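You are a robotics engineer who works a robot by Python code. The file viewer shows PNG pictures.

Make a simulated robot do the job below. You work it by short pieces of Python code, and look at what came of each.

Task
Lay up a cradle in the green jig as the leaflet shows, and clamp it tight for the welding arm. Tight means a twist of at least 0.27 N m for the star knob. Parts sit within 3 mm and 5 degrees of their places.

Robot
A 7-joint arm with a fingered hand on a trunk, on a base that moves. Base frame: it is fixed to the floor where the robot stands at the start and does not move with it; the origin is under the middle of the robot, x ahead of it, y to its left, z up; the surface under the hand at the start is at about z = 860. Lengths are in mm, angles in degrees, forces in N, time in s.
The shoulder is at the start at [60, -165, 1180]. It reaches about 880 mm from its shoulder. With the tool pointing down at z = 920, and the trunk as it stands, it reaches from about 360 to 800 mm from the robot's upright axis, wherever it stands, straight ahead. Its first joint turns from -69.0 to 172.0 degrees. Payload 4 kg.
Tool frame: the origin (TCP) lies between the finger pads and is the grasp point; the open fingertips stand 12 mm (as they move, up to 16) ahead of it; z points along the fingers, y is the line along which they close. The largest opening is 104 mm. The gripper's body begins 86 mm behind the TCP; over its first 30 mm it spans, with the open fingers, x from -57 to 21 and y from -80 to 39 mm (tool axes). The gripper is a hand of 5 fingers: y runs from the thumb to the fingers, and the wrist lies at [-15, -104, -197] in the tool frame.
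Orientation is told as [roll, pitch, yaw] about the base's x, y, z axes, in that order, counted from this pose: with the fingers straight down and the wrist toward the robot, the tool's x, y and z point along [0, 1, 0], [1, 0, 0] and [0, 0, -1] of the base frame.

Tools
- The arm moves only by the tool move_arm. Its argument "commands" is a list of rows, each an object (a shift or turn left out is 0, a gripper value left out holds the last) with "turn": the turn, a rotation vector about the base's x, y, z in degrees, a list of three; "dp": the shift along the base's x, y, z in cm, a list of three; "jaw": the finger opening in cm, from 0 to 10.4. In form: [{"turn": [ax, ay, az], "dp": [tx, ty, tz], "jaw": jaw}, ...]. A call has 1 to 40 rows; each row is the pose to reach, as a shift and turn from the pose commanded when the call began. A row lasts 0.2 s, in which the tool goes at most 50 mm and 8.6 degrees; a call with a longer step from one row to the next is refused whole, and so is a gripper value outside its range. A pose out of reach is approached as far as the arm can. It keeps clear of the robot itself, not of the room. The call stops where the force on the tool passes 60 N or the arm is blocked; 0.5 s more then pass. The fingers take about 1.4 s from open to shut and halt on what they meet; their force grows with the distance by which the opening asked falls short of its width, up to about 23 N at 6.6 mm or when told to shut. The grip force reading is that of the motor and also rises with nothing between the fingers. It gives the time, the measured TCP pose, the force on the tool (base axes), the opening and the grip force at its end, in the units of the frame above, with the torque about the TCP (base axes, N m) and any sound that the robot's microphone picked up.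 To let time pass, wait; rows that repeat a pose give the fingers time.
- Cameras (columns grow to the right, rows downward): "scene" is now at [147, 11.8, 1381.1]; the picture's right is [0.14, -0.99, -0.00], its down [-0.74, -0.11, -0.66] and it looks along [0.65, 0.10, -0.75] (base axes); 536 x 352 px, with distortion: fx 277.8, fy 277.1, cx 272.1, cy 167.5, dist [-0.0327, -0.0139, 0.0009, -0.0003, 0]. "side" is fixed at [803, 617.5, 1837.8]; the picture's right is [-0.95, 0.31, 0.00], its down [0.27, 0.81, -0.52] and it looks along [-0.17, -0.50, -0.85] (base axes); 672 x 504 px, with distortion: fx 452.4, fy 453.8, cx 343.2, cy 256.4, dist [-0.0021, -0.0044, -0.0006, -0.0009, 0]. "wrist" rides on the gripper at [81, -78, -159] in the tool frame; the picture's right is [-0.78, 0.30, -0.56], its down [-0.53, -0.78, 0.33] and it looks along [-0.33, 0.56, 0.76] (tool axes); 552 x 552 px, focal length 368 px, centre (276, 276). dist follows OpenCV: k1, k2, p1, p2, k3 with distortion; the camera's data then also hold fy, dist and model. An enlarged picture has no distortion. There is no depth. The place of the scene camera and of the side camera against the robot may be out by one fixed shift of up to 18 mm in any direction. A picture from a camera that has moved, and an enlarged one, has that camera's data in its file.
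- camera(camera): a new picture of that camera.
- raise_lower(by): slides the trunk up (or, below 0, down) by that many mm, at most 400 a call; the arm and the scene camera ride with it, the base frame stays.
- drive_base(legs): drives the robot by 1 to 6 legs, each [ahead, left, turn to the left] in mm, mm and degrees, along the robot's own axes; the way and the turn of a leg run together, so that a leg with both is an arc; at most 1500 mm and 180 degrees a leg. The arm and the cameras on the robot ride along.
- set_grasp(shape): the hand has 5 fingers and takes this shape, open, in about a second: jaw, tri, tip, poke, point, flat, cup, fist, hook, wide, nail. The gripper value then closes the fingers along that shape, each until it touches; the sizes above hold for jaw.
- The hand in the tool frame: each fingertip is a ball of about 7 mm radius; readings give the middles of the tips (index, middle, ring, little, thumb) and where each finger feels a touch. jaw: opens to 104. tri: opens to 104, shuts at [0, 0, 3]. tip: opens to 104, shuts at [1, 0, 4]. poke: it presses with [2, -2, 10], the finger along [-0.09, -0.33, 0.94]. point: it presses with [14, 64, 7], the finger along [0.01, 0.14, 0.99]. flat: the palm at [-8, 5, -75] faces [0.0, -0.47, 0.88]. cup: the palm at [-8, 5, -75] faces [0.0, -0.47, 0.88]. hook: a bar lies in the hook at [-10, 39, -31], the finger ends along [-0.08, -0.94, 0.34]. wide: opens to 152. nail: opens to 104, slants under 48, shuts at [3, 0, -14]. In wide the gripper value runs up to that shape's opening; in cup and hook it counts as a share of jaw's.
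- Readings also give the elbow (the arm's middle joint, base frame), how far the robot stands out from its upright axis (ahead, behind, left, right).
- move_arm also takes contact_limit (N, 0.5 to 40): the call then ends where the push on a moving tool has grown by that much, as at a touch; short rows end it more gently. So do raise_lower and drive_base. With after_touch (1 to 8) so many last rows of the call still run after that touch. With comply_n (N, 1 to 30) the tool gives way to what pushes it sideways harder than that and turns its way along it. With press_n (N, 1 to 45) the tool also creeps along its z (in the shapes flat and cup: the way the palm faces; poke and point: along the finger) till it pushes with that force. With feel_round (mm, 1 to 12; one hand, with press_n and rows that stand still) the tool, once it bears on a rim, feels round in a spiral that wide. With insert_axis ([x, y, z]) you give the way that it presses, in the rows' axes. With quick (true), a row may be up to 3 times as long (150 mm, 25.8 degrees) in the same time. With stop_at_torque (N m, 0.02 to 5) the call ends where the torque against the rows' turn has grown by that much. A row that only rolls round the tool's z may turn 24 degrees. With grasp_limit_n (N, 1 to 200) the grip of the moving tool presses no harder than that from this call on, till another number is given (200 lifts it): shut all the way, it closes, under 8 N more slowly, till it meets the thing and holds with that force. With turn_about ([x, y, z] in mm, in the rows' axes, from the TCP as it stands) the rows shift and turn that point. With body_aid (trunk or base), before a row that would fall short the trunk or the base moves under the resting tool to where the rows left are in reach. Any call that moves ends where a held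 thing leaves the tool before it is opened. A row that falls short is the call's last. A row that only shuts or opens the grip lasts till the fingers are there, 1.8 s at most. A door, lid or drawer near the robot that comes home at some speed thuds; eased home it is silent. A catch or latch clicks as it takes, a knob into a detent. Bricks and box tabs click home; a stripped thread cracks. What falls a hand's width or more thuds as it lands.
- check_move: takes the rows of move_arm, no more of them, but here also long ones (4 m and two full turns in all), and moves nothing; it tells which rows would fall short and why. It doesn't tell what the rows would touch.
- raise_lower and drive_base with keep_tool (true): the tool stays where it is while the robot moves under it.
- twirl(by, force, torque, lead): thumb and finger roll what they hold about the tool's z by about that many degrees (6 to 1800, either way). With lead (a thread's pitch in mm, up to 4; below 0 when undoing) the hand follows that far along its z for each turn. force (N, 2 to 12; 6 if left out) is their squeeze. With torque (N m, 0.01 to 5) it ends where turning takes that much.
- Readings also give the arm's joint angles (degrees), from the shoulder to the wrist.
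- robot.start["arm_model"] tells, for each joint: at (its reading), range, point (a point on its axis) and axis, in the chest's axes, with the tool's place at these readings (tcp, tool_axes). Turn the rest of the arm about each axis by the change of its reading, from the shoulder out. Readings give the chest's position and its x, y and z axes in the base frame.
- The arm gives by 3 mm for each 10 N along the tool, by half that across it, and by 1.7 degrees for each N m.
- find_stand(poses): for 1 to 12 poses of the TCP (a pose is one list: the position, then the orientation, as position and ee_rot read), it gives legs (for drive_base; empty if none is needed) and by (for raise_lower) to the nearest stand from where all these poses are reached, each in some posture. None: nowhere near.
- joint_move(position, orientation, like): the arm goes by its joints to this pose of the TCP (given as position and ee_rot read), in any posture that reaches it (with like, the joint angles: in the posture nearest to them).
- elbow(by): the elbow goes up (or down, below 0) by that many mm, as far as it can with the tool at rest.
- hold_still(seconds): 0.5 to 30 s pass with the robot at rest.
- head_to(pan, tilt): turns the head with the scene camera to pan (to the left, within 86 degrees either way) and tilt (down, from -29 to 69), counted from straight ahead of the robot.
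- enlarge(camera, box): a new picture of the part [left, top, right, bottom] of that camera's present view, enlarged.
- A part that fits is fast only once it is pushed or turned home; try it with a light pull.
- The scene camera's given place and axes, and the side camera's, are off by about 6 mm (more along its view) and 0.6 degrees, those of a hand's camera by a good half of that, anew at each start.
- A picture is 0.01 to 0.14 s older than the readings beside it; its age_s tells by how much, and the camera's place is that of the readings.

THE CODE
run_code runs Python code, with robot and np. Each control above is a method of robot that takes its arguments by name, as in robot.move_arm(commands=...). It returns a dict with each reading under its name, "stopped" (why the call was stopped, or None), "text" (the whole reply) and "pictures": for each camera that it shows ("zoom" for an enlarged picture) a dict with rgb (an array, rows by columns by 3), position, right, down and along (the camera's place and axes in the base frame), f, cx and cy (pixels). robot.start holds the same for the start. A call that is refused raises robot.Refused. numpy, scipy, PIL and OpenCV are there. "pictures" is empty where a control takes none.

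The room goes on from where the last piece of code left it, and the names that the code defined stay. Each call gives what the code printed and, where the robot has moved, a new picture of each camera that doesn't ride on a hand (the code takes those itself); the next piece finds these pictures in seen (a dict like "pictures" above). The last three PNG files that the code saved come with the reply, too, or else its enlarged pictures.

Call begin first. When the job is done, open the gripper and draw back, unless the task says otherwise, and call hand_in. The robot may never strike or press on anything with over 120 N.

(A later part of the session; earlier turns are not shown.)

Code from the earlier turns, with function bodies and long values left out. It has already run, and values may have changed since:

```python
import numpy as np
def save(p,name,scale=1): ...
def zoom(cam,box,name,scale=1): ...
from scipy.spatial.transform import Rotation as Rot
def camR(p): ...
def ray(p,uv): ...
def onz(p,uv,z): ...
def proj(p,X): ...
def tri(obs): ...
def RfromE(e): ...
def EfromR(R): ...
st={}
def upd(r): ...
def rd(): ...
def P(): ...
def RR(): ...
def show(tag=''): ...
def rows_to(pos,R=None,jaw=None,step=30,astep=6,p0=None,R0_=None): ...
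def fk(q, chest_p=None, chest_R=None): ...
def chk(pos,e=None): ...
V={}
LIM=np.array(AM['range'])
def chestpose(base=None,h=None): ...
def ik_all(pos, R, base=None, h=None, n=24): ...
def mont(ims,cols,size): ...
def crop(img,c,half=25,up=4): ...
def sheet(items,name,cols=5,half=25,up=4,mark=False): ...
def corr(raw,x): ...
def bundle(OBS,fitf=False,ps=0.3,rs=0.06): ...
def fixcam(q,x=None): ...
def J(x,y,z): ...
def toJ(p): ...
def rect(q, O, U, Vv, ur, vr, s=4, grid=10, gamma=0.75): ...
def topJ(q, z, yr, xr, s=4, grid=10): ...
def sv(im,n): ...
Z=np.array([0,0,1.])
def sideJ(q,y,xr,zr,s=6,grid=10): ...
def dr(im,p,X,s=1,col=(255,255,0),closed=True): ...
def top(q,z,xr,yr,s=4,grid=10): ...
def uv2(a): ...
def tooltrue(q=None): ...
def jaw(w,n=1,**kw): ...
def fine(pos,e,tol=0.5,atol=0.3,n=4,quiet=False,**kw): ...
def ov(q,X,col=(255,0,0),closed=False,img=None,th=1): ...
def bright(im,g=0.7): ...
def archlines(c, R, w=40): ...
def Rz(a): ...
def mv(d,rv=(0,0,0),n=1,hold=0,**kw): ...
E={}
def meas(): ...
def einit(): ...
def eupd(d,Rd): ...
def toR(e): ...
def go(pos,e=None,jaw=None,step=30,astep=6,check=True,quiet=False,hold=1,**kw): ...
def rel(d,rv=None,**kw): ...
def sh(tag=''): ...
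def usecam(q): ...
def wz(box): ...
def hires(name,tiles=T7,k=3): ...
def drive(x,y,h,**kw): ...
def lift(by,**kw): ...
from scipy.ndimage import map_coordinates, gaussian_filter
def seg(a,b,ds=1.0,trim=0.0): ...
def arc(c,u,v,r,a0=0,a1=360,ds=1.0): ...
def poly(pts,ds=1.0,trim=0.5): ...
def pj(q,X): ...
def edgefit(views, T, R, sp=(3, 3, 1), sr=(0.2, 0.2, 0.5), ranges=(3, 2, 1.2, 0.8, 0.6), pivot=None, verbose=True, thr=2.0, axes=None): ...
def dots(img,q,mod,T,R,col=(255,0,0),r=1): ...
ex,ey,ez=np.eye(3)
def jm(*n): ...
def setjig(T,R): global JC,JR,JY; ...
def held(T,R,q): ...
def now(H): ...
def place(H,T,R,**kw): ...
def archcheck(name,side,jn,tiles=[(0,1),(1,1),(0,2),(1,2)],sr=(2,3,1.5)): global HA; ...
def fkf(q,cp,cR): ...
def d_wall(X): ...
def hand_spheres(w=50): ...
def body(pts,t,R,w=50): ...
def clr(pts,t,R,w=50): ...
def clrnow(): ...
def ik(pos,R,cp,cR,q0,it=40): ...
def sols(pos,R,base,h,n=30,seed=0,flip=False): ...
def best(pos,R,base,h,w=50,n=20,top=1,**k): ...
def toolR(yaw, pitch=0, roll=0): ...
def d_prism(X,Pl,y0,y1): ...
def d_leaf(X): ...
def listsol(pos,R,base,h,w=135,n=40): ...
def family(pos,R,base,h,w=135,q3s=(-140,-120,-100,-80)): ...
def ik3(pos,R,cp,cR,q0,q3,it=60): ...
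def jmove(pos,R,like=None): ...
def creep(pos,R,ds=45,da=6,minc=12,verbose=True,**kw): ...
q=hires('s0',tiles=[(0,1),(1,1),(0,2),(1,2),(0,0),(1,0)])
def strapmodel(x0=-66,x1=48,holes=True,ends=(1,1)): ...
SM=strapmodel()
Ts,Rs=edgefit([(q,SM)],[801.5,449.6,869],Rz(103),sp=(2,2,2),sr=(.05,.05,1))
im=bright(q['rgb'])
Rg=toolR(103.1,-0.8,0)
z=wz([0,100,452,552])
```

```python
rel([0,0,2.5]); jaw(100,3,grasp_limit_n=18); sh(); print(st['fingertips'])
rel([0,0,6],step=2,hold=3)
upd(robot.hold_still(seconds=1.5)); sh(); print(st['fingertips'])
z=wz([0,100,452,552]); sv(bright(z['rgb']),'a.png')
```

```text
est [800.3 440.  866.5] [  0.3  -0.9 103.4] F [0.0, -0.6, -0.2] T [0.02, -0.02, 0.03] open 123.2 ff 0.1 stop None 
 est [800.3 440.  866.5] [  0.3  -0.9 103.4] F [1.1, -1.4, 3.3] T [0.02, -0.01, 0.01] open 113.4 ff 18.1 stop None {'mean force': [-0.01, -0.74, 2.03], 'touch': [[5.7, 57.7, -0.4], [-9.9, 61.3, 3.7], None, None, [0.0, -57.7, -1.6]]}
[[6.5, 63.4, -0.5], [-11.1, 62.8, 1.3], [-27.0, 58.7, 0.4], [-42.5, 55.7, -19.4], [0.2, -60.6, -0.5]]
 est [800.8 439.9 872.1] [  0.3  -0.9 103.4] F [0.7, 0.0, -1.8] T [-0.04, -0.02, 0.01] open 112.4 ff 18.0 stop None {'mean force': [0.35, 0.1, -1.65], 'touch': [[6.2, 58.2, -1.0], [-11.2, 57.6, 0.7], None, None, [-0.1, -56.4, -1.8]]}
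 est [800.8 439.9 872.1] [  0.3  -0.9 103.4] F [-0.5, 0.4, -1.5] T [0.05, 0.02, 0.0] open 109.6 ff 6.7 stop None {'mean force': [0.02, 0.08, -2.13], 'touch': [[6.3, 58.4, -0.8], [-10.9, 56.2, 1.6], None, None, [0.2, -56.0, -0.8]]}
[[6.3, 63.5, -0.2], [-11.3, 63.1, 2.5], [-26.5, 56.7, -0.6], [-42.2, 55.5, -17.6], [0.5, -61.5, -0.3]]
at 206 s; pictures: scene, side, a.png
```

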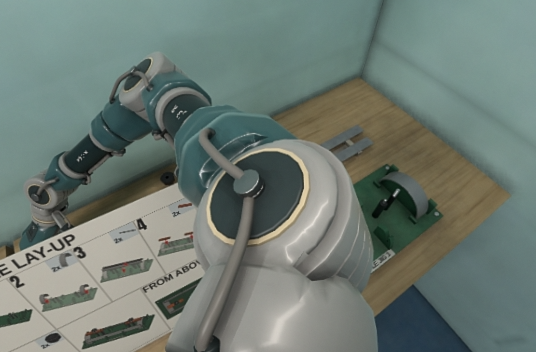

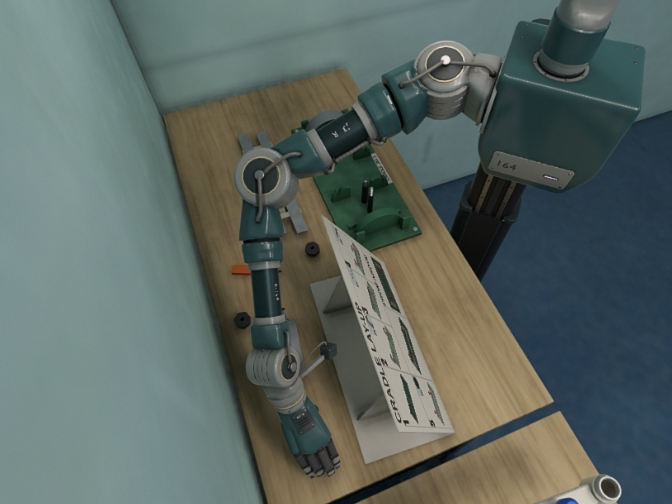

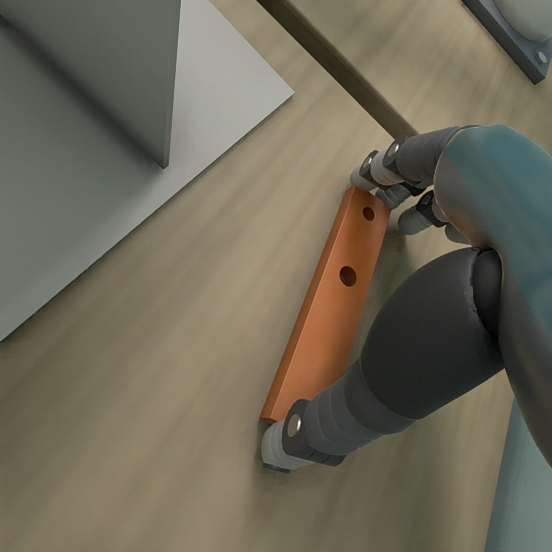

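```python
SM2=np.vstack([seg([-60,12,0],[46,12,0],2),seg([-10,-12,0],[46,-12,0],2),arc([0,0,0],ex,ey,4.7,ds=0.7),arc([36,0,0],ex,ey,3.6,ds=0.7)])
def strapheld(T,R,mod=SM2,box=[200,240,460,550],sr=(2,1,1),sp=(2,2,2)):
    z=wz(box); T,R=edgefit([(z,mod)],T,R,sp=sp,sr=sr,verbose=False)
    H=held(T,R,z); print('in tool',H[0],Rot.from_matrix(H[1]).as_euler('xyz',degrees=True),'world',T,'ff',st['finger_force'],st['opening'])
    im=bright(z['rgb']); dots(im,z,mod,T,R,(0,255,255)); return H,im
HS,im=strapheld(Ts+[0,0,4],Rs)
for i in range(2):
    upd(robot.hold_still(seconds=3)); HS,im=strapheld(*now(HS))
jaw(98,3); sh(); HS,im=strapheld(*now(HS))
upd(robot.hold_still(seconds=3)); sh(); HS,im=strapheld(*now(HS))
sv(im,'a.png')
```

```text
in tool [-2.8  9.8 -0.4] [-179.7   -0.7   90.2] world [801.3 450.  872.7] ff 6.7 109.6
in tool [-1.7  7.2 -1. ] [176.8   0.7  92.8] world [800.8 447.3 873.3] ff 2.0 98.9
in tool [ 0.9  7.9 -4.3] [173.8   0.6  91. ] world [798.1 447.2 876.6] ff 0.4 97.4
 est [800.8 439.9 872.1] [  0.3  -0.9 103.4] F [-0.3, 2.2, 6.3] T [0.32, 0.02, 0.08] open 103.7 ff 8.1 stop None {'mean force': [0.01, -0.33, 7.89], 'touch': [[5.9, 55.9, 8.4], [-11.7, 60.1, 9.8], None, None, [-0.7, -51.5, 5.2]]}
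in tool [ 2.2  7.9 -4. ] [176.7   1.   88.5] world [796.9 447.  876.2] ff 8.1 103.7
 est [800.8 439.9 872.1] [  0.3  -0.9 103.4] F [0.0, -1.2, 9.8] T [0.36, 0.1, 0.04] open 98.6 ff 1.8 stop None {'mean force': [-0.08, -1.08, 8.76], 'touch': [[5.8, 53.4, 9.0], [-11.8, 60.7, 9.9], None, None, [-0.2, -51.3, 6.0]]}
in tool [ 1.7 10.1 -0.3] [-174.7    0.9   88.4] world [796.9 449.3 872.6] ff 1.8 98.6
at 216 s; pictures: scene, side, a.png
```

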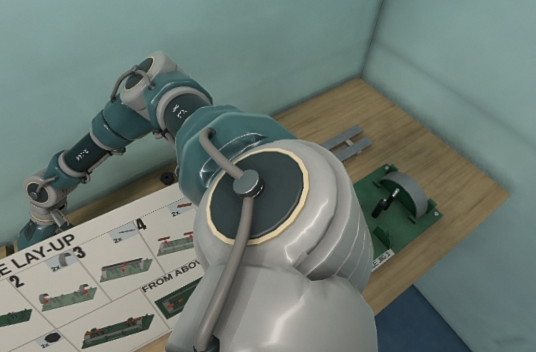

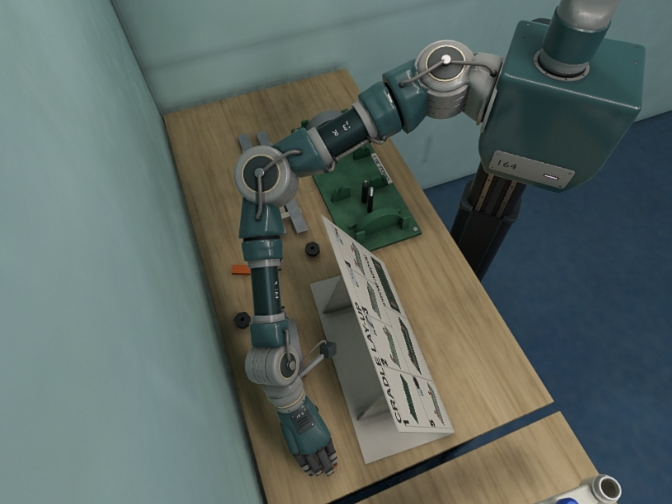

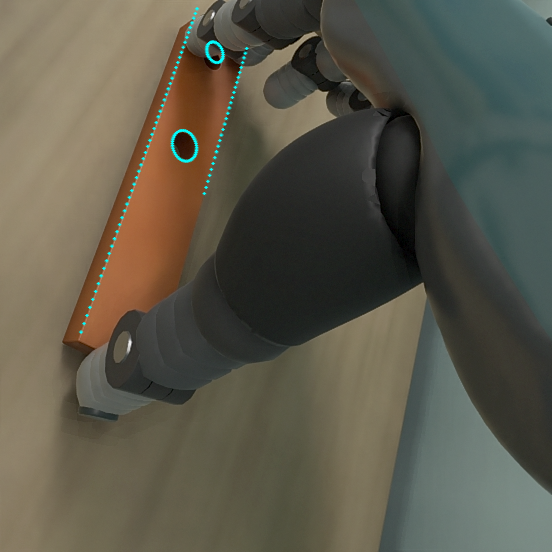

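```python
rel([0,0,12],step=3); jaw(124,2,grasp_limit_n=14)
creep([803,440,930],toolR(103,0,0),contact_limit=5)
q=hires('s1',tiles=[(0,1),(1,1),(0,2),(1,2)])
Ts,Rs=edgefit([(q,SM)],[799,449,868.1],Rz(103),sp=(3,3,0.5),sr=(.05,.05,2),ranges=(5,3,2,1,0.6)); print(Ts,Rot.from_matrix(Rs).as_euler('xyz',degrees=True))
im=bright(q['rgb']); dots(im,q,SM,Ts,Rs,(0,255,255)); sv(im[500:1656,100:1150],'a.png')
# side faces: strap 2 long side (v = height below the top), strap 1 end face
a=rect(V['c1'],np.array([801.6,448.6,868.1])+Rz(103.1)@[-66,0,0],-Rz(103.1)[:,1],Z,(-20,20),(-16,6),15,grid=2)
b=rect(q,Ts+Rs@[0,12,0],-Rs[:,0],Z,(35,75),(-16,6),15,grid=2)
sv(np.vstack([a,b]),'b.png')
```

```text
est [801.3 439.8 884.3] [  0.2  -1.  103.4] F [-0.3, -0.7, -0.2] T [0.01, 0.0, 0.01] open 97.6 ff 0.1 stop None 
[802.3 439.7 907.3] [  72.   49. -104.   76.  -66.   29.  134.] [765.7, 66.7, 1262.7] ((42, 'cam'), (44, 'wrist')) [-0.4, 1.1, 0.8] 
[803.2 439.3 929.9] [  76.   50. -106.   78.  -68.   30.  139.] [771.5, 62.7, 1277.7] ((30, 'cam'), (45, 'wrist')) [-0.1, -0.1, 0.8] 
fit dx [2.38, -1.22, 0.06, 0.0, 0.0, 0.49] n 100 / 236 med|e| 0.035 sd [0.09, 0.12, 0.35, 0.05, 0.05, 0.08]
[799.6 451.6 868.2] [  0.    0.  103.5]
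at 221 s; pictures: scene, side, a.png, b.png
```

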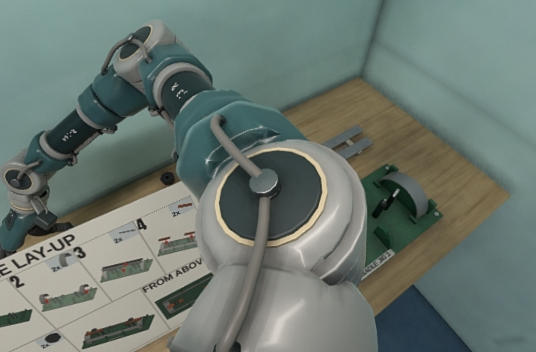

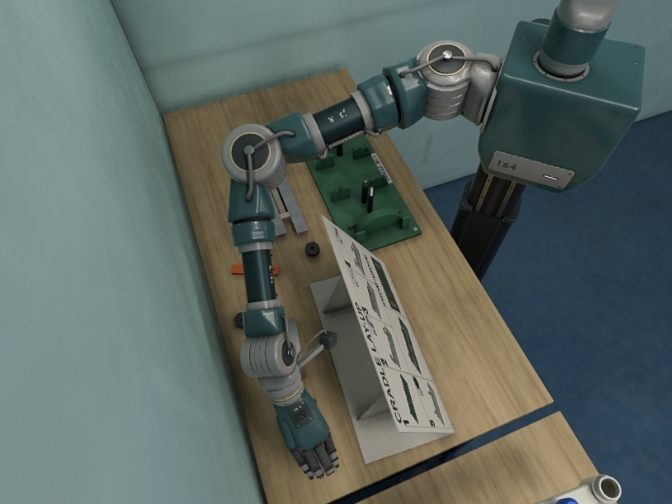

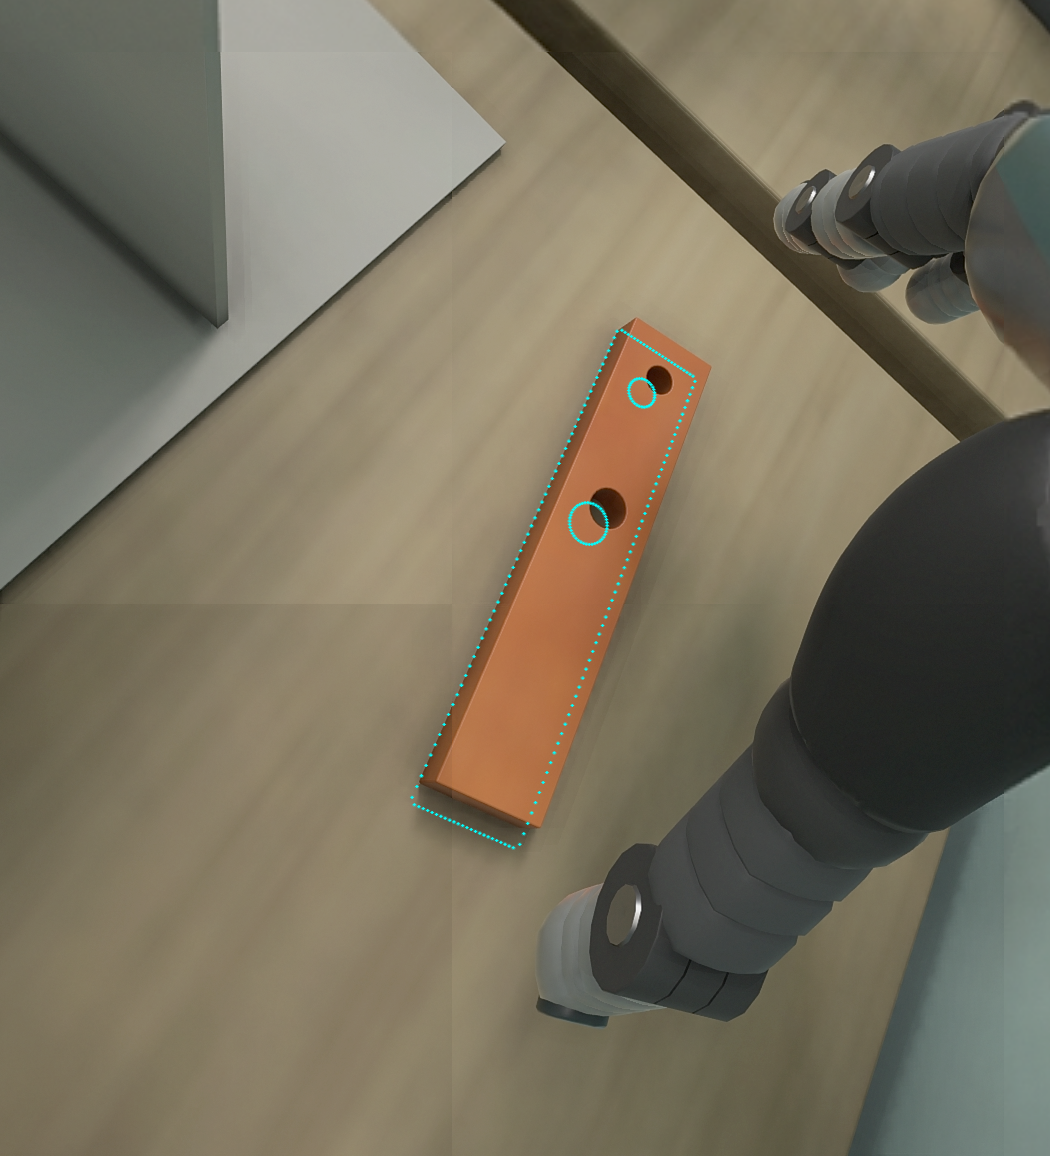

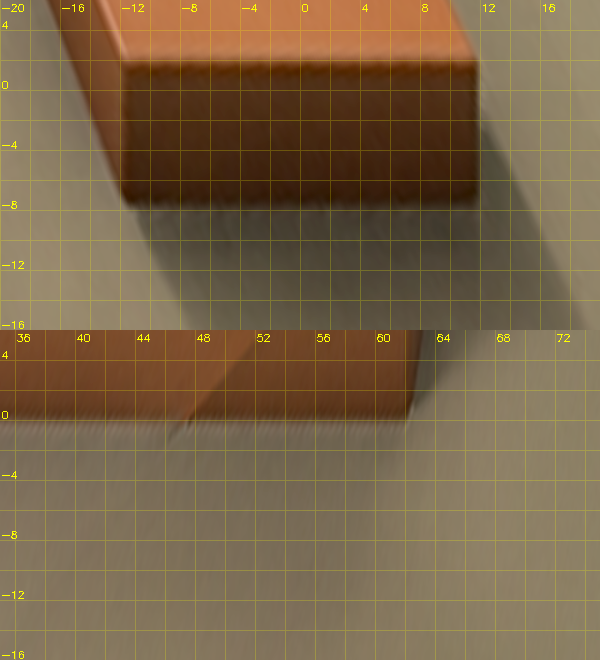

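```python
def coarse(q,mod,T,R,rng=8,st_=1.0,yaws=(0,)):
    g=gaussian_filter(np.sqrt(q['rgb'].astype(np.float32)/255)*255,(1.5,1.5,0)); gy,gx=np.gradient(g,axis=(0,1)); best=(-1,)
    for a in yaws:
      Rn=Rz(a)@R; X=T+mod[:,:3]@Rn.T; uv,_=pj(q,X); u2,_=pj(q,X+0.1*mod[:,3:6]@Rn.T); t=u2-uv; t/=np.linalg.norm(t,axis=1)[:,None]
      for dx in np.arange(-rng,rng+.01,st_):
        for dy in np.arange(-rng,rng+.01,st_):
            uv,_=pj(q,X+[dx,dy,0]); i=np.clip(np.round(uv[:,1]).astype(int),0,g.shape[0]-1); j=np.clip(np.round(uv[:,0]).astype(int),0,g.shape[1]-1)
            s=np.sqrt(np.linalg.norm(-gx[i,j]*t[:,1:2]+gy[i,j]*t[:,0:1],axis=1)).mean()
            if s>best[0]: best=(s,T+np.array([dx,dy,0]),Rn)
    return best[1],best[2]
Ts,Rs=edgefit([(q,SM)],*coarse(q,SM,Ts,Rs),sp=(3,3,0.5),sr=(.05,.05,2),ranges=(1.5,1,0.6)); print(Ts,Rot.from_matrix(Rs).as_euler('xyz',degrees=True))
S2=(Ts,Rs)
def track(poses,q=None,base=None,h=None,w=50,q3=None):
    cp,cR=chestpose(base,h); q=np.array(st['joint angles']) if q is None else q
    for pos,R in poses:
        s=ik3(np.array(pos,float),R,cp,cR,q,q[2] if q3 is None else q3)
        if s is None: print(pos,'none'); continue
        q=s[0]; print(pos,np.round(q),np.round(s[1][3]),clr(*s[1:],w))
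track([([815,330,980],toolR(98)),([830,200,980],toolR(93,0,0)),([870,145,960],toolR(93,0,-10)),([893,145,880],toolR(93,0,-18)),([840,60,960],toolR(80)),([838,18,870],toolR(70))])
```

```text
fit dx [-0.22, 0.6, 0.68, 0.01, -0.01, -0.01] n 236 / 236 med|e| 0.056 sd [0.08, 0.07, 0.17, 0.05, 0.05, 0.06]
[801.1 457.2 868.8] [  0.   -0.  103.5]
[815, 330, 980] [  80.   70. -106.   95.  -73.   32.  143.] [ 760.  -50. 1312.] ((29, 'cam'), (46, 'wrist'))
[830, 200, 980] [  76.   89. -106.  102.  -64.   32.  128.] [ 712. -149. 1330.] ((35, 'cam'), (48, 'wrist'))
[870, 145, 960] [  71.   94. -106.   99.  -59.   24.  111.] [ 694. -171. 1337.] ((59, 'cam'), (33, 'hand9'))
[893, 145, 880] [  58.   84. -106.   90.  -22.    9.   70.] [ 720. -133. 1309.] ((101, 'cam'), (18, 'hand9'))
[840, 60, 960] [  65.  104. -106.  101.  -43.   26.  106.] [ 654. -210. 1363.] ((91, 'cam'), (54, 'hand9'))
[838, 18, 870] [  44.   95. -106.   92.   22.   17.   50.] [ 688. -177. 1347.] ((124, 'cam'), (57, 'hand9'))
at 221 s; pictures: none, as the robot has not moved
```

```python
ok=creep([812,400,985],toolR(100,0,3),contact_limit=5,verbose=False) and creep([830,230,1000],toolR(92,0,0),contact_limit=5,verbose=False); print(ok,clrnow())
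upd(robot.set_grasp(shape='tri')); jaw(45,2)
drive(272,-90,50); print(clrnow())
ok=creep([838,18,950],toolR(70),contact_limit=5)
q=hires('s2',tiles=[(0,1),(1,1),(0,2),(1,2)])
T1,R1=edgefit([(q,SM)],*coarse(q,SM,np.array([833,21,869.]),Rz(160),yaws=(-2,0,2)),sp=(3,3,0.7),sr=(.05,.05,2),ranges=(1.5,1,0.6)); print(T1,Rot.from_matrix(R1).as_euler('xyz',degrees=True))
im=bright(q['rgb']); dots(im,q,SM,T1,R1,(0,255,255)); sv(im[500:1656,100:1150],'a.png')
```

```text
True ((41, 'cam'), (52, 'wrist'))
drive est [832.2  27.9 999.6] [-0.1  0.1 92.2] F [-0.9, -0.1, 0.0] T [0.03, -0.02, 0.04] open 45.4 ff 0.1 stop None 
base [273.7, -91.2, 50.5]
((134, 'hand3'), (61, 'wrist'))
[833.5  26.  988. ] [  79.   87. -106.  105.  -78.   30.  149.] [720.9, -340.4, 1329.5] ((136, 'cam'), (67, 'hand9')) [-0.3, 0.6, -0.7] 
[835.3  22.9 974.7] [  78.   87. -108.  106.  -87.   26.  161.] [722.0, -341.4, 1328.6] ((126, 'cam'), (65, 'hand9')) [0.2, -0.4, -0.4] 
[836.   20.9 962.2] [  75.   89. -103.  109.  -97.   27.  174.] [717.5, -350.6, 1305.4] ((116, 'cam'), (63, 'hand9')) [0.6, -0.1, 0.0] 
[837.6  18.3 950. ] [  -8.   40.   18.  110. -124.   74.  159.] [597.2, -305.3, 1059.7] ((107, 'cam'), (62, 'hand9')) [-0.5, -0.2, 0.3] 
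fit dx [-0.08, 0.2, -0.2, 0.01, 0.0, 0.01] n 203 / 236 med|e| 0.057 sd [0.08, 0.11, 0.32, 0.05, 0.05, 0.06]
[831.   20.8 868.8] [  0.   0. 160.]
at 252 s; pictures: scene, side, a.png
```

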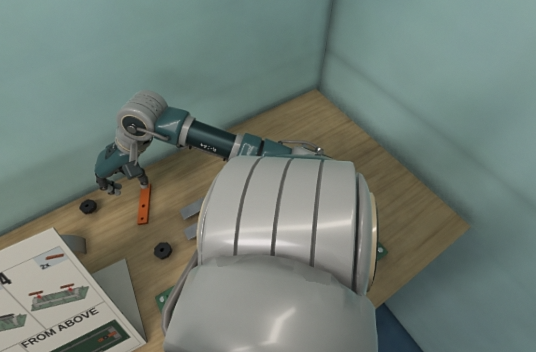

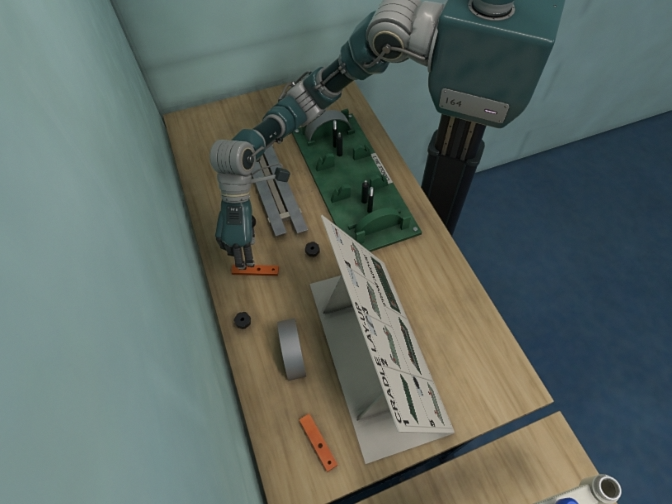

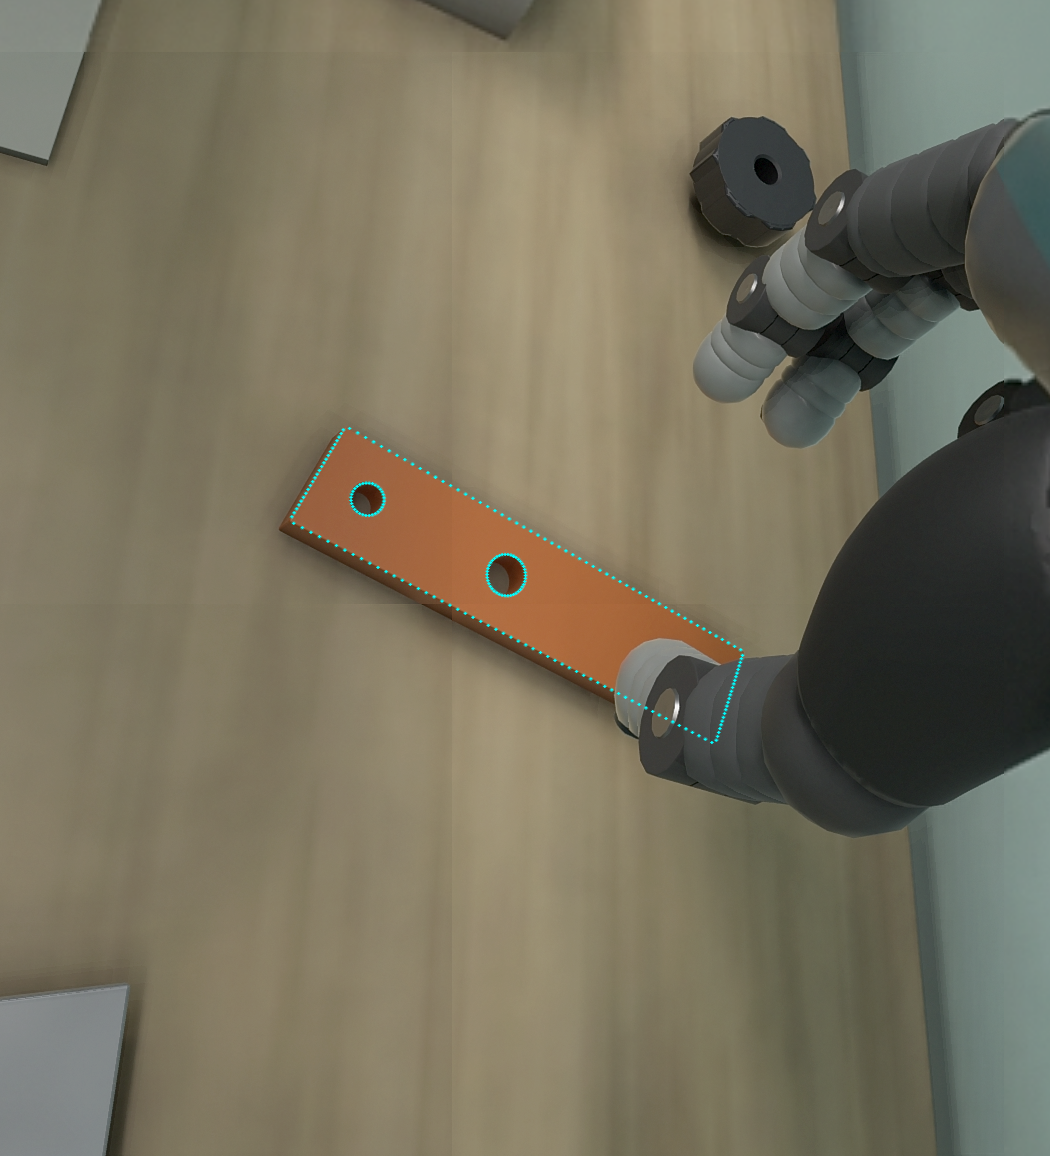

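```python
lift(60)
def selfmotion(pos,R,q,cp,cR,sgn,n=60,ds=4):
    out=[]; q=np.array(q,float); prev=None
    for i in range(n):
        pts,t,Rt,axs=fkf(q,cp,cR); Jm=np.vstack([np.cross(axs,t-pts).T,axs.T*200]); nv=np.linalg.svd(Jm)[2][-1]
        if prev is None:
            p2=fkf(q+nv,cp,cR)[0]; nv*=np.sign(p2[3][2]-pts[3][2])*sgn
        else: nv*=np.sign(nv@prev)
        prev=nv; q=q+nv*ds
        for k in range(3):
            pts,t,Rt,axs=fkf(q,cp,cR); e=np.r_[pos-t,Rot.from_matrix(R@Rt.T).as_rotvec()*200]; Jm=np.vstack([np.cross(axs,t-pts).T,axs.T*200])
            q=q+np.degrees(Jm.T@np.linalg.solve(Jm@Jm.T+np.eye(6),e))
        out.append((q.copy(),pts[3].copy()))
    return out
cp,cR=np.array(st['chest position'],float),np.array(st['chest axes'],float).T
for yaw in (70,85):
    qq=ik(E['p'],toolR(yaw),cp,cR,st['joint angles']); print(yaw)
    for q_,el in selfmotion(E['p'],toolR(yaw),qq,cp,cR,1,n=100)[::8]: print('  ',np.round(q_),np.round(el))
```

```text
trunk est [ 836.4   18.  1009.3] [-0.3  0.  70.1] F [0.5, -0.2, -0.4] T [-0.03, -0.01, 0.06] open 45.4 ff 0.0 stop None 
[277.1, -93.4, 1375.7]
70
   [  -8.   42.   17.  109. -123.   72.  160.] [ 607. -316. 1127.]
   [ -15.   61.    7.  109. -114.   54.  171.] [ 654. -363. 1213.]
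   [ -14.   79.   -8.  109. -109.   36.  181.] [ 697. -366. 1305.]
   [   4.   86.  -31.  109. -107.   29.  185.] [ 711. -357. 1341.]
   [  25.   87.  -54.  109. -107.   27.  187.] [ 715. -354. 1351.]
   [  48.   88.  -77.  109. -107.   26.  187.] [ 716. -351. 1356.]
   [  70.   88. -100.  109. -107.   25.  188.] [ 718. -350. 1360.]
   [  92.   87. -123.  109. -107.   24.  189.] [ 720. -347. 1365.]
   [ 114.   86. -146.  109. -107.   22.  190.] [ 723. -343. 1373.]
   [ 133.   81. -170.  109. -108.   17.  195.] [ 732. -327. 1400.]
   [ 137.   71. -180.  109. -121.    7.  216.] [ 744. -293. 1440.]
   [ 136.   68. -183.  109. -142.    5.  240.] [ 747. -279. 1453.]
   [ 136.   66. -184.  109. -164.    4.  263.] [ 748. -271. 1459.]
85
   [  -6.   47.   14.  103. -111.   73.  144.] [ 629. -318. 1144.]
   [-11.  65.   3. 103. -99.  54. 150.] [ 671. -357. 1229.]
   [ -5.  80. -16. 103. -88.  38. 151.] [ 703. -358. 1307.]
   [ 14.  85. -40. 103. -82.  33. 150.] [ 714. -352. 1336.]
   [ 36.  86. -63. 103. -80.  30. 149.] [ 718. -348. 1347.]
   [ 58.  87. -86. 103. -79.  29. 149.] [ 721. -345. 1354.]
   [  80.   86. -109.  103.  -77.   27.  148.] [ 723. -342. 1361.]
   [ 101.   85. -132.  103.  -75.   25.  147.] [ 726. -338. 1370.]
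   [ 122.   82. -156.  103.  -69.   22.  144.] [ 732. -328. 1387.]
   [ 132.   75. -172.  103.  -51.   15.  132.] [ 742. -304. 1420.]
   [ 134.   70. -178.  103.  -28.   11.  112.] [ 747. -284. 1442.]
   [ 134.   66. -182.  103.   -4.   10.   91.] [ 750. -267. 1455.]
   [ 133.   62. -184.  103.   19.   11.   70.] [ 753. -251. 1467.]
at 253 s; pictures: scene, side
```

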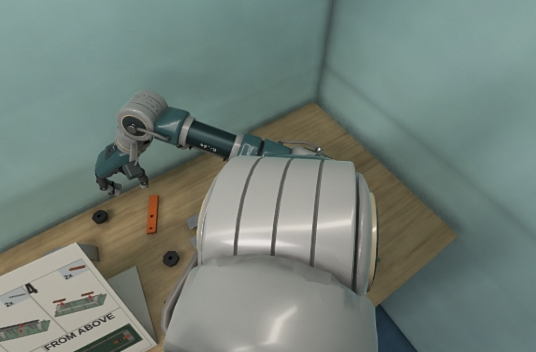

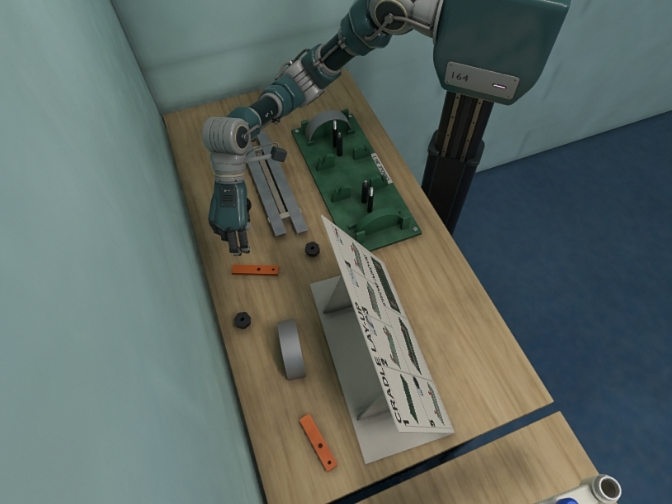

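```python
def chest(): return np.array(st['chest position'],float),np.array(st['chest axes'],float).T
def forecast(pos,R,q=None,p0=None,R0_=None,ds=10,da=2):
    cp,cR=chest(); q=np.array(st['joint angles'],float) if q is None else q
    _,t,Rt,_=fkf(q,cp,cR); p0=t if p0 is None else p0; R0_=Rt if R0_ is None else R0_
    pos=np.asarray(pos,float); rv=Rot.from_matrix(R@R0_.T).as_rotvec()
    n=int(max(1,np.ceil(np.linalg.norm(pos-p0)/ds),np.ceil(np.degrees(np.linalg.norm(rv))/da))); mg=(999,0); cl=999; low=9999
    for i in range(1,n+1):
        tp=p0+(pos-p0)*i/n; tR=Rot.from_rotvec(rv*i/n).as_matrix()@R0_
        for k in range(4):
            pts,t,Rt,axs=fkf(q,cp,cR); e=np.r_[tp-t,Rot.from_matrix(tR@Rt.T).as_rotvec()*200]; Jm=np.vstack([np.cross(axs,t-pts).T,axs.T*200])
            q=q+np.degrees(Jm.T@np.linalg.solve(Jm@Jm.T+10*np.eye(6),e))
        m_=np.minimum(q-LIM[:,0],LIM[:,1]-q)
        if m_.min()<mg[0]: mg=(round(m_.min()),int(m_.argmin())+1)
        c=clr(pts,t,Rt,st['opening']); cl=min(cl,c[0][0],c[1][0]); low=min(low,pts[3][2])
    return q,mg,cl,round(low)
def creep(pos,R,ds=45,da=6,minc=12,verbose=True,minm=5,step=15,astep=3,**kw):
    pos=np.asarray(pos,float); p0=E['p'].copy(); R0_=E['R'].copy(); rv=Rot.from_matrix(R@R0_.T).as_rotvec()
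    n=int(max(1,np.ceil(np.linalg.norm(pos-p0)/ds),np.ceil(np.degrees(np.linalg.norm(rv))/da)))
    for i in range(1,n+1):
        tp=p0+(pos-p0)*i/n; tR=Rot.from_rotvec(rv*i/n).as_matrix()@R0_
        qq,mg,cl,low=forecast(tp,tR)
        if mg[0]<minm or cl<minc: print('forecast stop',np.round(qq),mg,cl,low); return False
        go(tp,tR,quiet=True,step=step,astep=astep,hold=0,**kw); c=clrnow()
        if verbose or i==n or st['stopped']: print(E['p'],np.round(st['joint angles']),st['elbow'],c,st['ft_force'],st['stopped'] or '')
        if st['stopped'] or min(c[0][0],c[1][0])<minc: return False
    return True
def elbow(by):
    upd(robot.elbow(by=by)); einit(); print('elbow',st['elbow'],np.round(st['joint angles']),E['p'],st['stopped'])
creep([830,18,1010],toolR(90),contact_limit=5)
elbow(120); elbow(1345-st['elbow'][2])
```

```text
[ 835.1   18.4 1010.4] [  -7.   41.   18.  108. -120.   75.  154.] [605.3, -304.7, 1123.5] ((125, 'cam'), (63, 'hand9')) [1.1, 0.6, 0.0] 
[ 833.6   18.2 1009.5] [  -7.   42.   18.  107. -117.   75.  149.] [609.7, -305.4, 1128.0] ((134, 'cam'), (67, 'hand9')) [0.5, -0.1, -0.5] 
[ 831.7   17.9 1010. ] [  -6.   43.   17.  105. -113.   76.  144.] [616.0, -308.2, 1130.0] ((136, 'hand3'), (69, 'hand9')) [-0.5, -0.2, -0.3] 
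[ 830.2   18.  1010. ] [  -5.   44.   16.  104. -110.   77.  139.] [624.4, -308.5, 1135.9] ((132, 'hand3'), (69, 'wrist')) [0.0, 0.6, -0.4] 
elbow [684.7, -359.2, 1259.3] [-11.  71.  -1. 104. -92.  50. 145.] [ 830.1   17.9 1009.9] None
elbow [712.7, -349.2, 1343.9] [ 18.  86. -44. 104. -78.  33. 143.] [ 830.2   17.8 1009.9] None
at 260 s; pictures: scene, side
```

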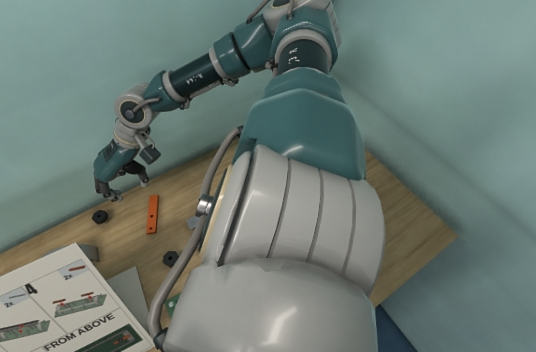

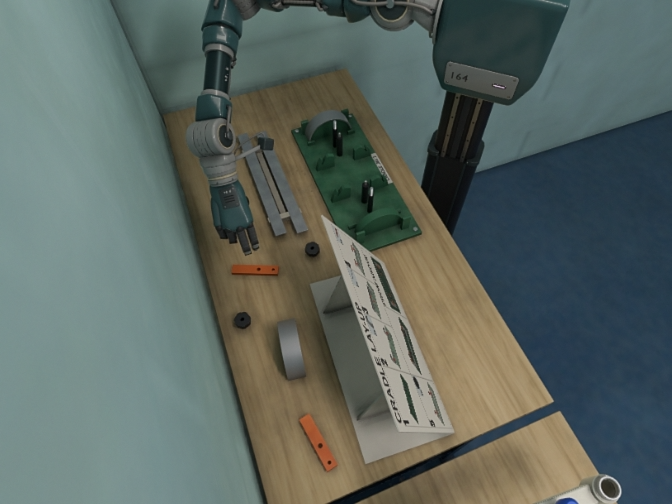

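```python
def plan(path,shift=(0,0,0),q=None,w=None):
    global chest
    cp,cR=chest(); old=chest; sh_=np.array(shift,float)
    chest=lambda:(cp+sh_,cR)
    try:
        q=np.array(st['joint angles'],float) if q is None else q
        for pos,R in path:
            q,mg,cl,low=forecast(pos,R,q); print('  ',np.round(pos),np.round(q),mg,'clr',cl,'elbow z',low)
    finally: chest=old
    return q
for dy,dx in ((0,0),(100,0),(200,0),(200,-60)):
    print(dy,dx); plan([([838,18,950],toolR(90)),([838,18,900],toolR(85)),([838,18,900],toolR(70)),([838,18,868],toolR(70))],(dx,dy,0))
```

```text
0 0
   [838  18 950] [ 17.  78. -46.  95. -78.  32. 136.] (30, 7) clr 56 elbow z 1296
   [838  18 900] [ 15.  73. -48.  90. -83.  26. 140.] (32, 7) clr 58 elbow z 1267
   [838  18 900] [  13.   74.  -50.   96. -115.   21.  183.] (-11, 7) clr 57 elbow z 1268
   [838  18 868] [  13.   70.  -51.   91. -114.   19.  180.] (-10, 7) clr 57 elbow z 1251
100 0
   [838  18 950] [  9.  92. -54.  96. -36.  23.  97.] (32, 7) clr 56 elbow z 1345
   [838  18 900] [  8.  86. -56.  91. -37.  18.  97.] (49, 4) clr 58 elbow z 1334
   [838  18 900] [ 14.  88. -65.  97. -57.   5. 130.] (42, 7) clr 57 elbow z 1335
   [838  18 868] [  8.  83. -60.  92. -49.   5. 119.] (45, 7) clr 57 elbow z 1315
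200 0
   [838  18 950] [ 23. 100. -80.  92.  -5.  30.  63.] (32, 7) clr 39 elbow z 1348
   [838  18 900] [ 24.  93. -85.  87.   6.  26.  55.] (49, 2) clr 58 elbow z 1373
   [838  18 900] [ 28.  95. -91.  93.  31.  16.  42.] (51, 4) clr 57 elbow z 1375
   [838  18 868] [ 28.  90. -94.  88.  38.  18.  35.] (52, 4) clr 57 elbow z 1356
200 -60
   [838  18 950] [ 13.  94. -64.  78. -12.  39.  71.] (33, 7) clr 11 elbow z 1347
   [838  18 900] [ 12.  87. -65.  73.  -9.  35.  69.] (54, 2) clr 58 elbow z 1343
   [838  18 900] [  9.  90. -67.  80.   7.  22.  67.] (57, 2) clr 57 elbow z 1345
   [838  18 868] [  9.  85. -67.  75.   7.  23.  65.] (58, 2) clr 57 elbow z 1329
at 260 s; pictures: none, as the robot has not moved
```

```python
ok=creep([845,-110,1000],toolR(92),contact_limit=5,verbose=False)
if ok:
    drive(238,110,50); print(clrnow(),E['p'])
    ok=creep([835,18,960],toolR(88),contact_limit=5,verbose=False) and creep([839,18,920],toolR(85),contact_limit=5,verbose=False) and creep([839,18,915],toolR(70),contact_limit=5)
q=hires('s3',tiles=[(0,1),(1,1),(0,2),(1,2)])
T1,R1=edgefit([(q,SM2)],*coarse(q,SM2,T1,R1,yaws=(-1,0,1)),sp=(3,3,0.7),sr=(.05,.05,2),ranges=(1.5,1,0.6)); print(T1,Rot.from_matrix(R1).as_euler('xyz',degrees=True))
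im=bright(q['rgb']); dots(im,q,SM2,T1,R1,(0,255,255)); sv(im[700:1500,200:1150],'a.png')
```

```text
[ 844.9 -110.6  999.6] [ 18. 101. -62.  99. -28.  29.  90.] [692.6, -370.3, 1419.4] ((217, 'hand2'), (55, 'wrist')) [0.1, 0.5, -0.7] 
drive est [ 812.1   87.2 1000.1] [ 0.4  0.1 91.5] F [0.0, -0.8, 0.1] T [0.02, -0.01, 0.03] open 45.4 ff 0.0 stop None 
base [238.2, 107.3, 49.7]
((86, 'cam'), (77, 'wrist')) [ 812.1   87.2 1000.1]
[834.3  18.4 959.9] [ 22.  99. -75.  88.  -9.  34.  69.] [659.1, -173.3, 1407.2] ((145, 'cam'), (66, 'wrist')) [-0.5, 0.8, 0.0] 
[839.5  17.9 920.2] [ 22.  93. -77.  83.  -4.  31.  66.] [667.3, -168.2, 1376.1] ((145, 'cam'), (61, 'hand9')) [-0.6, -0.2, 0.0] 
[839.9  18.2 918.3] [ 21.  94. -78.  84.  -0.  27.  66.] [669.0, -167.6, 1380.8] ((136, 'cam'), (59, 'hand9')) [-1.0, -0.6, -0.5] 
[839.4  17.8 916.5] [ 21.  94. -79.  86.   6.  23.  64.] [666.5, -171.5, 1382.9] ((126, 'cam'), (58, 'hand9')) [0.3, 0.2, 0.4] 
[838.8  17.6 915. ] [ 22.  95. -81.  89.  14.  19.  60.] [663.0, -172.8, 1383.8] ((115, 'cam'), (59, 'hand9')) [0.4, 0.0, 0.1] 
fit dx [-0.22, 0.05, -0.02, 0.01, 0.0, 0.18] n 141 / 155 med|e| 0.054 sd [0.14, 0.17, 0.42, 0.05, 0.05, 0.11]
[831.2  21.7 868.8] [  0.    0.  160.2]
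at 279 s; pictures: scene, side, a.png
```

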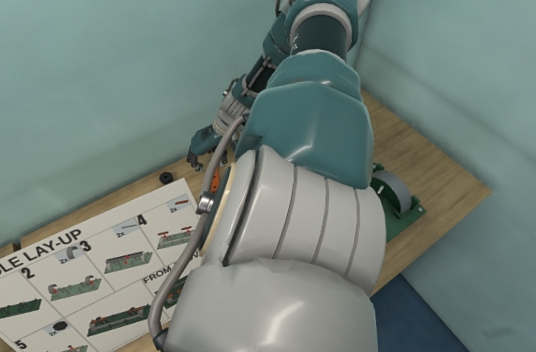

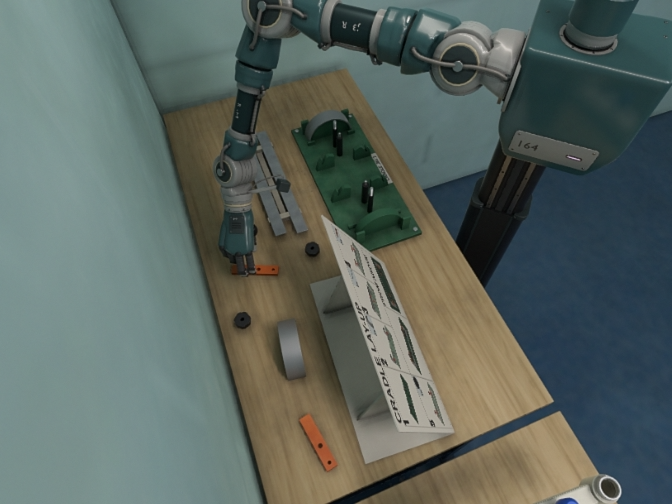

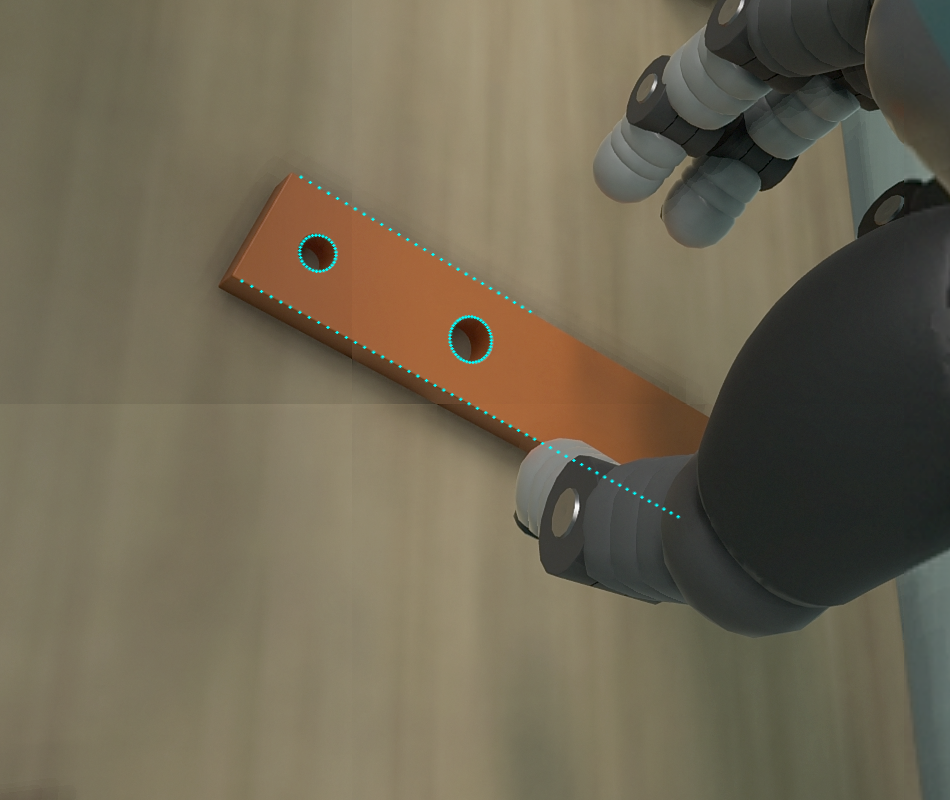

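```python
SM2=np.vstack([seg([-8,12,0],[46,12,0],2),seg([-30,-12,0],[46,-12,0],2),arc([0,0,0],ex,ey,4.7,ds=0.7),arc([36,0,0],ex,ey,3.6,ds=0.7),seg([48,-12,0],[48,12,0],1,1)])
def pickstrap(T,R,yaw,force=12):
    g=T+R@[-10,0,0]; Rg=toolR(yaw,-0.8)
    jaw(36,2)
    ok=creep([g[0],g[1],885],Rg,contact_limit=4,verbose=False); assert ok
    go([g[0],g[1],875],Rg,step=3,contact_limit=3); assert not st['stopped']
    go([g[0],g[1],865],Rg,step=1,contact_limit=3)
    rel([0,0,-0.5],hold=2)
    jaw(12,3,grasp_limit_n=force); sh(); print(st['fingertips'])
    rel([0,0,5],step=2,hold=3)
    upd(robot.hold_still(seconds=2)); sh()
pickstrap(T1,R1,70.2)
BX=[130,230,410,510]
HS,im=strapheld(T1+[0,0,3],R1,SM2,BX)
upd(robot.hold_still(seconds=4)); sh(); HS,im=strapheld(*now(HS),SM2,BX); sv(im,'a.png')
```

```text
[840.6  18.1 885. ] [ 22.  90. -83.  83.  21.  20.  52.] [669.7, -162.5, 1358.5] ((124, 'cam'), (56, 'hand9')) [0.5, -0.1, -0.1] 
 est [840.7  18.6 874.7] [-0.  -0.9 70.1] F [-0.3, 0.9, -0.3] T [0.02, -0.01, 0.01] open 36.4 ff 0.1 stop None 
 est [840.9  18.4 871.8] [-0.  -0.6 70.2] F [-0.7, -1.3, 0.9] T [0.0, 0.0, 0.01] open 36.4 ff 0.0 stop stopped in row 6: the force on the tool changed by as much as was asked; the commanded pose now lies on the row's line, as far along as the tool got {'stopped in row 6': "the force on the tool changed by as much as was asked; the commanded pose now lies on the row's line, as far along as the tool got"}
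 est [840.9  18.2 871.5] [-0.  -0.7 70.2] F [0.7, 0.0, 1.1] T [-0.06, 0.07, 0.01] open 36.4 ff 0.1 stop None {'mean force': [0.26, 0.33, 0.84], 'touch': [None, None, None, None, [4.1, -29.4, 11.8]]}
 est [840.9  18.2 871.5] [-0.  -0.7 70.2] F [0.5, -0.2, 1.4] T [-0.06, 0.0, 0.01] open 21.0 ff 11.7 stop None {'mean force': [-0.18, -0.77, 1.48], 'touch': [[7.7, 12.2, 2.9], [-7.4, 11.0, 3.2], None, None, [1.4, -13.8, 5.0]]}
[[7.7, 17.1, 4.9], [-8.3, 16.3, 3.5], [-25.1, -6.7, -63.0], [-35.9, -6.2, -68.0], [-0.4, -17.8, 2.9]]
 est [840.8  18.1 876.6] [-0.  -0.7 70.2] F [-0.2, -0.1, -2.4] T [-0.01, 0.0, 0.0] open 20.7 ff 12.2 stop None {'mean force': [0.05, -0.02, -2.02], 'touch': [[8.3, 12.6, 3.8], [-8.3, 11.8, 3.7], None, None, [-0.1, -11.7, 3.0]]}
 est [840.8  18.1 876.6] [-0.  -0.7 70.2] F [-0.1, -0.6, -0.7] T [0.0, 0.04, 0.0] open 20.7 ff 12.5 stop None {'mean force': [0.04, 0.26, -2.05], 'touch': [[8.2, 12.2, 4.2], [-8.5, 12.6, 3.1], None, None, [-0.8, -12.2, 2.9]]}
in tool [10.6  0.4  2.7] [-177.9   -0.2    1.1] world [831.   22.1 873.9] ff 12.5 20.7
 est [840.8  18.1 876.6] [-0.  -0.7 70.2] F [0.0, 0.0, -1.9] T [0.01, 0.0, -0.01] open 20.5 ff 12.3 stop None {'mean force': [-0.13, 0.12, -2.04], 'touch': [[8.1, 12.6, 3.9], [-8.3, 12.3, 2.6], None, None, [-0.3, -12.3, 2.8]]}
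in tool [10.1  0.3  2.9] [-178.1   -0.4    0.8] world [831.4  21.9 873.7] ff 12.3 20.5
at 295 s; pictures: scene, side, a.png
```

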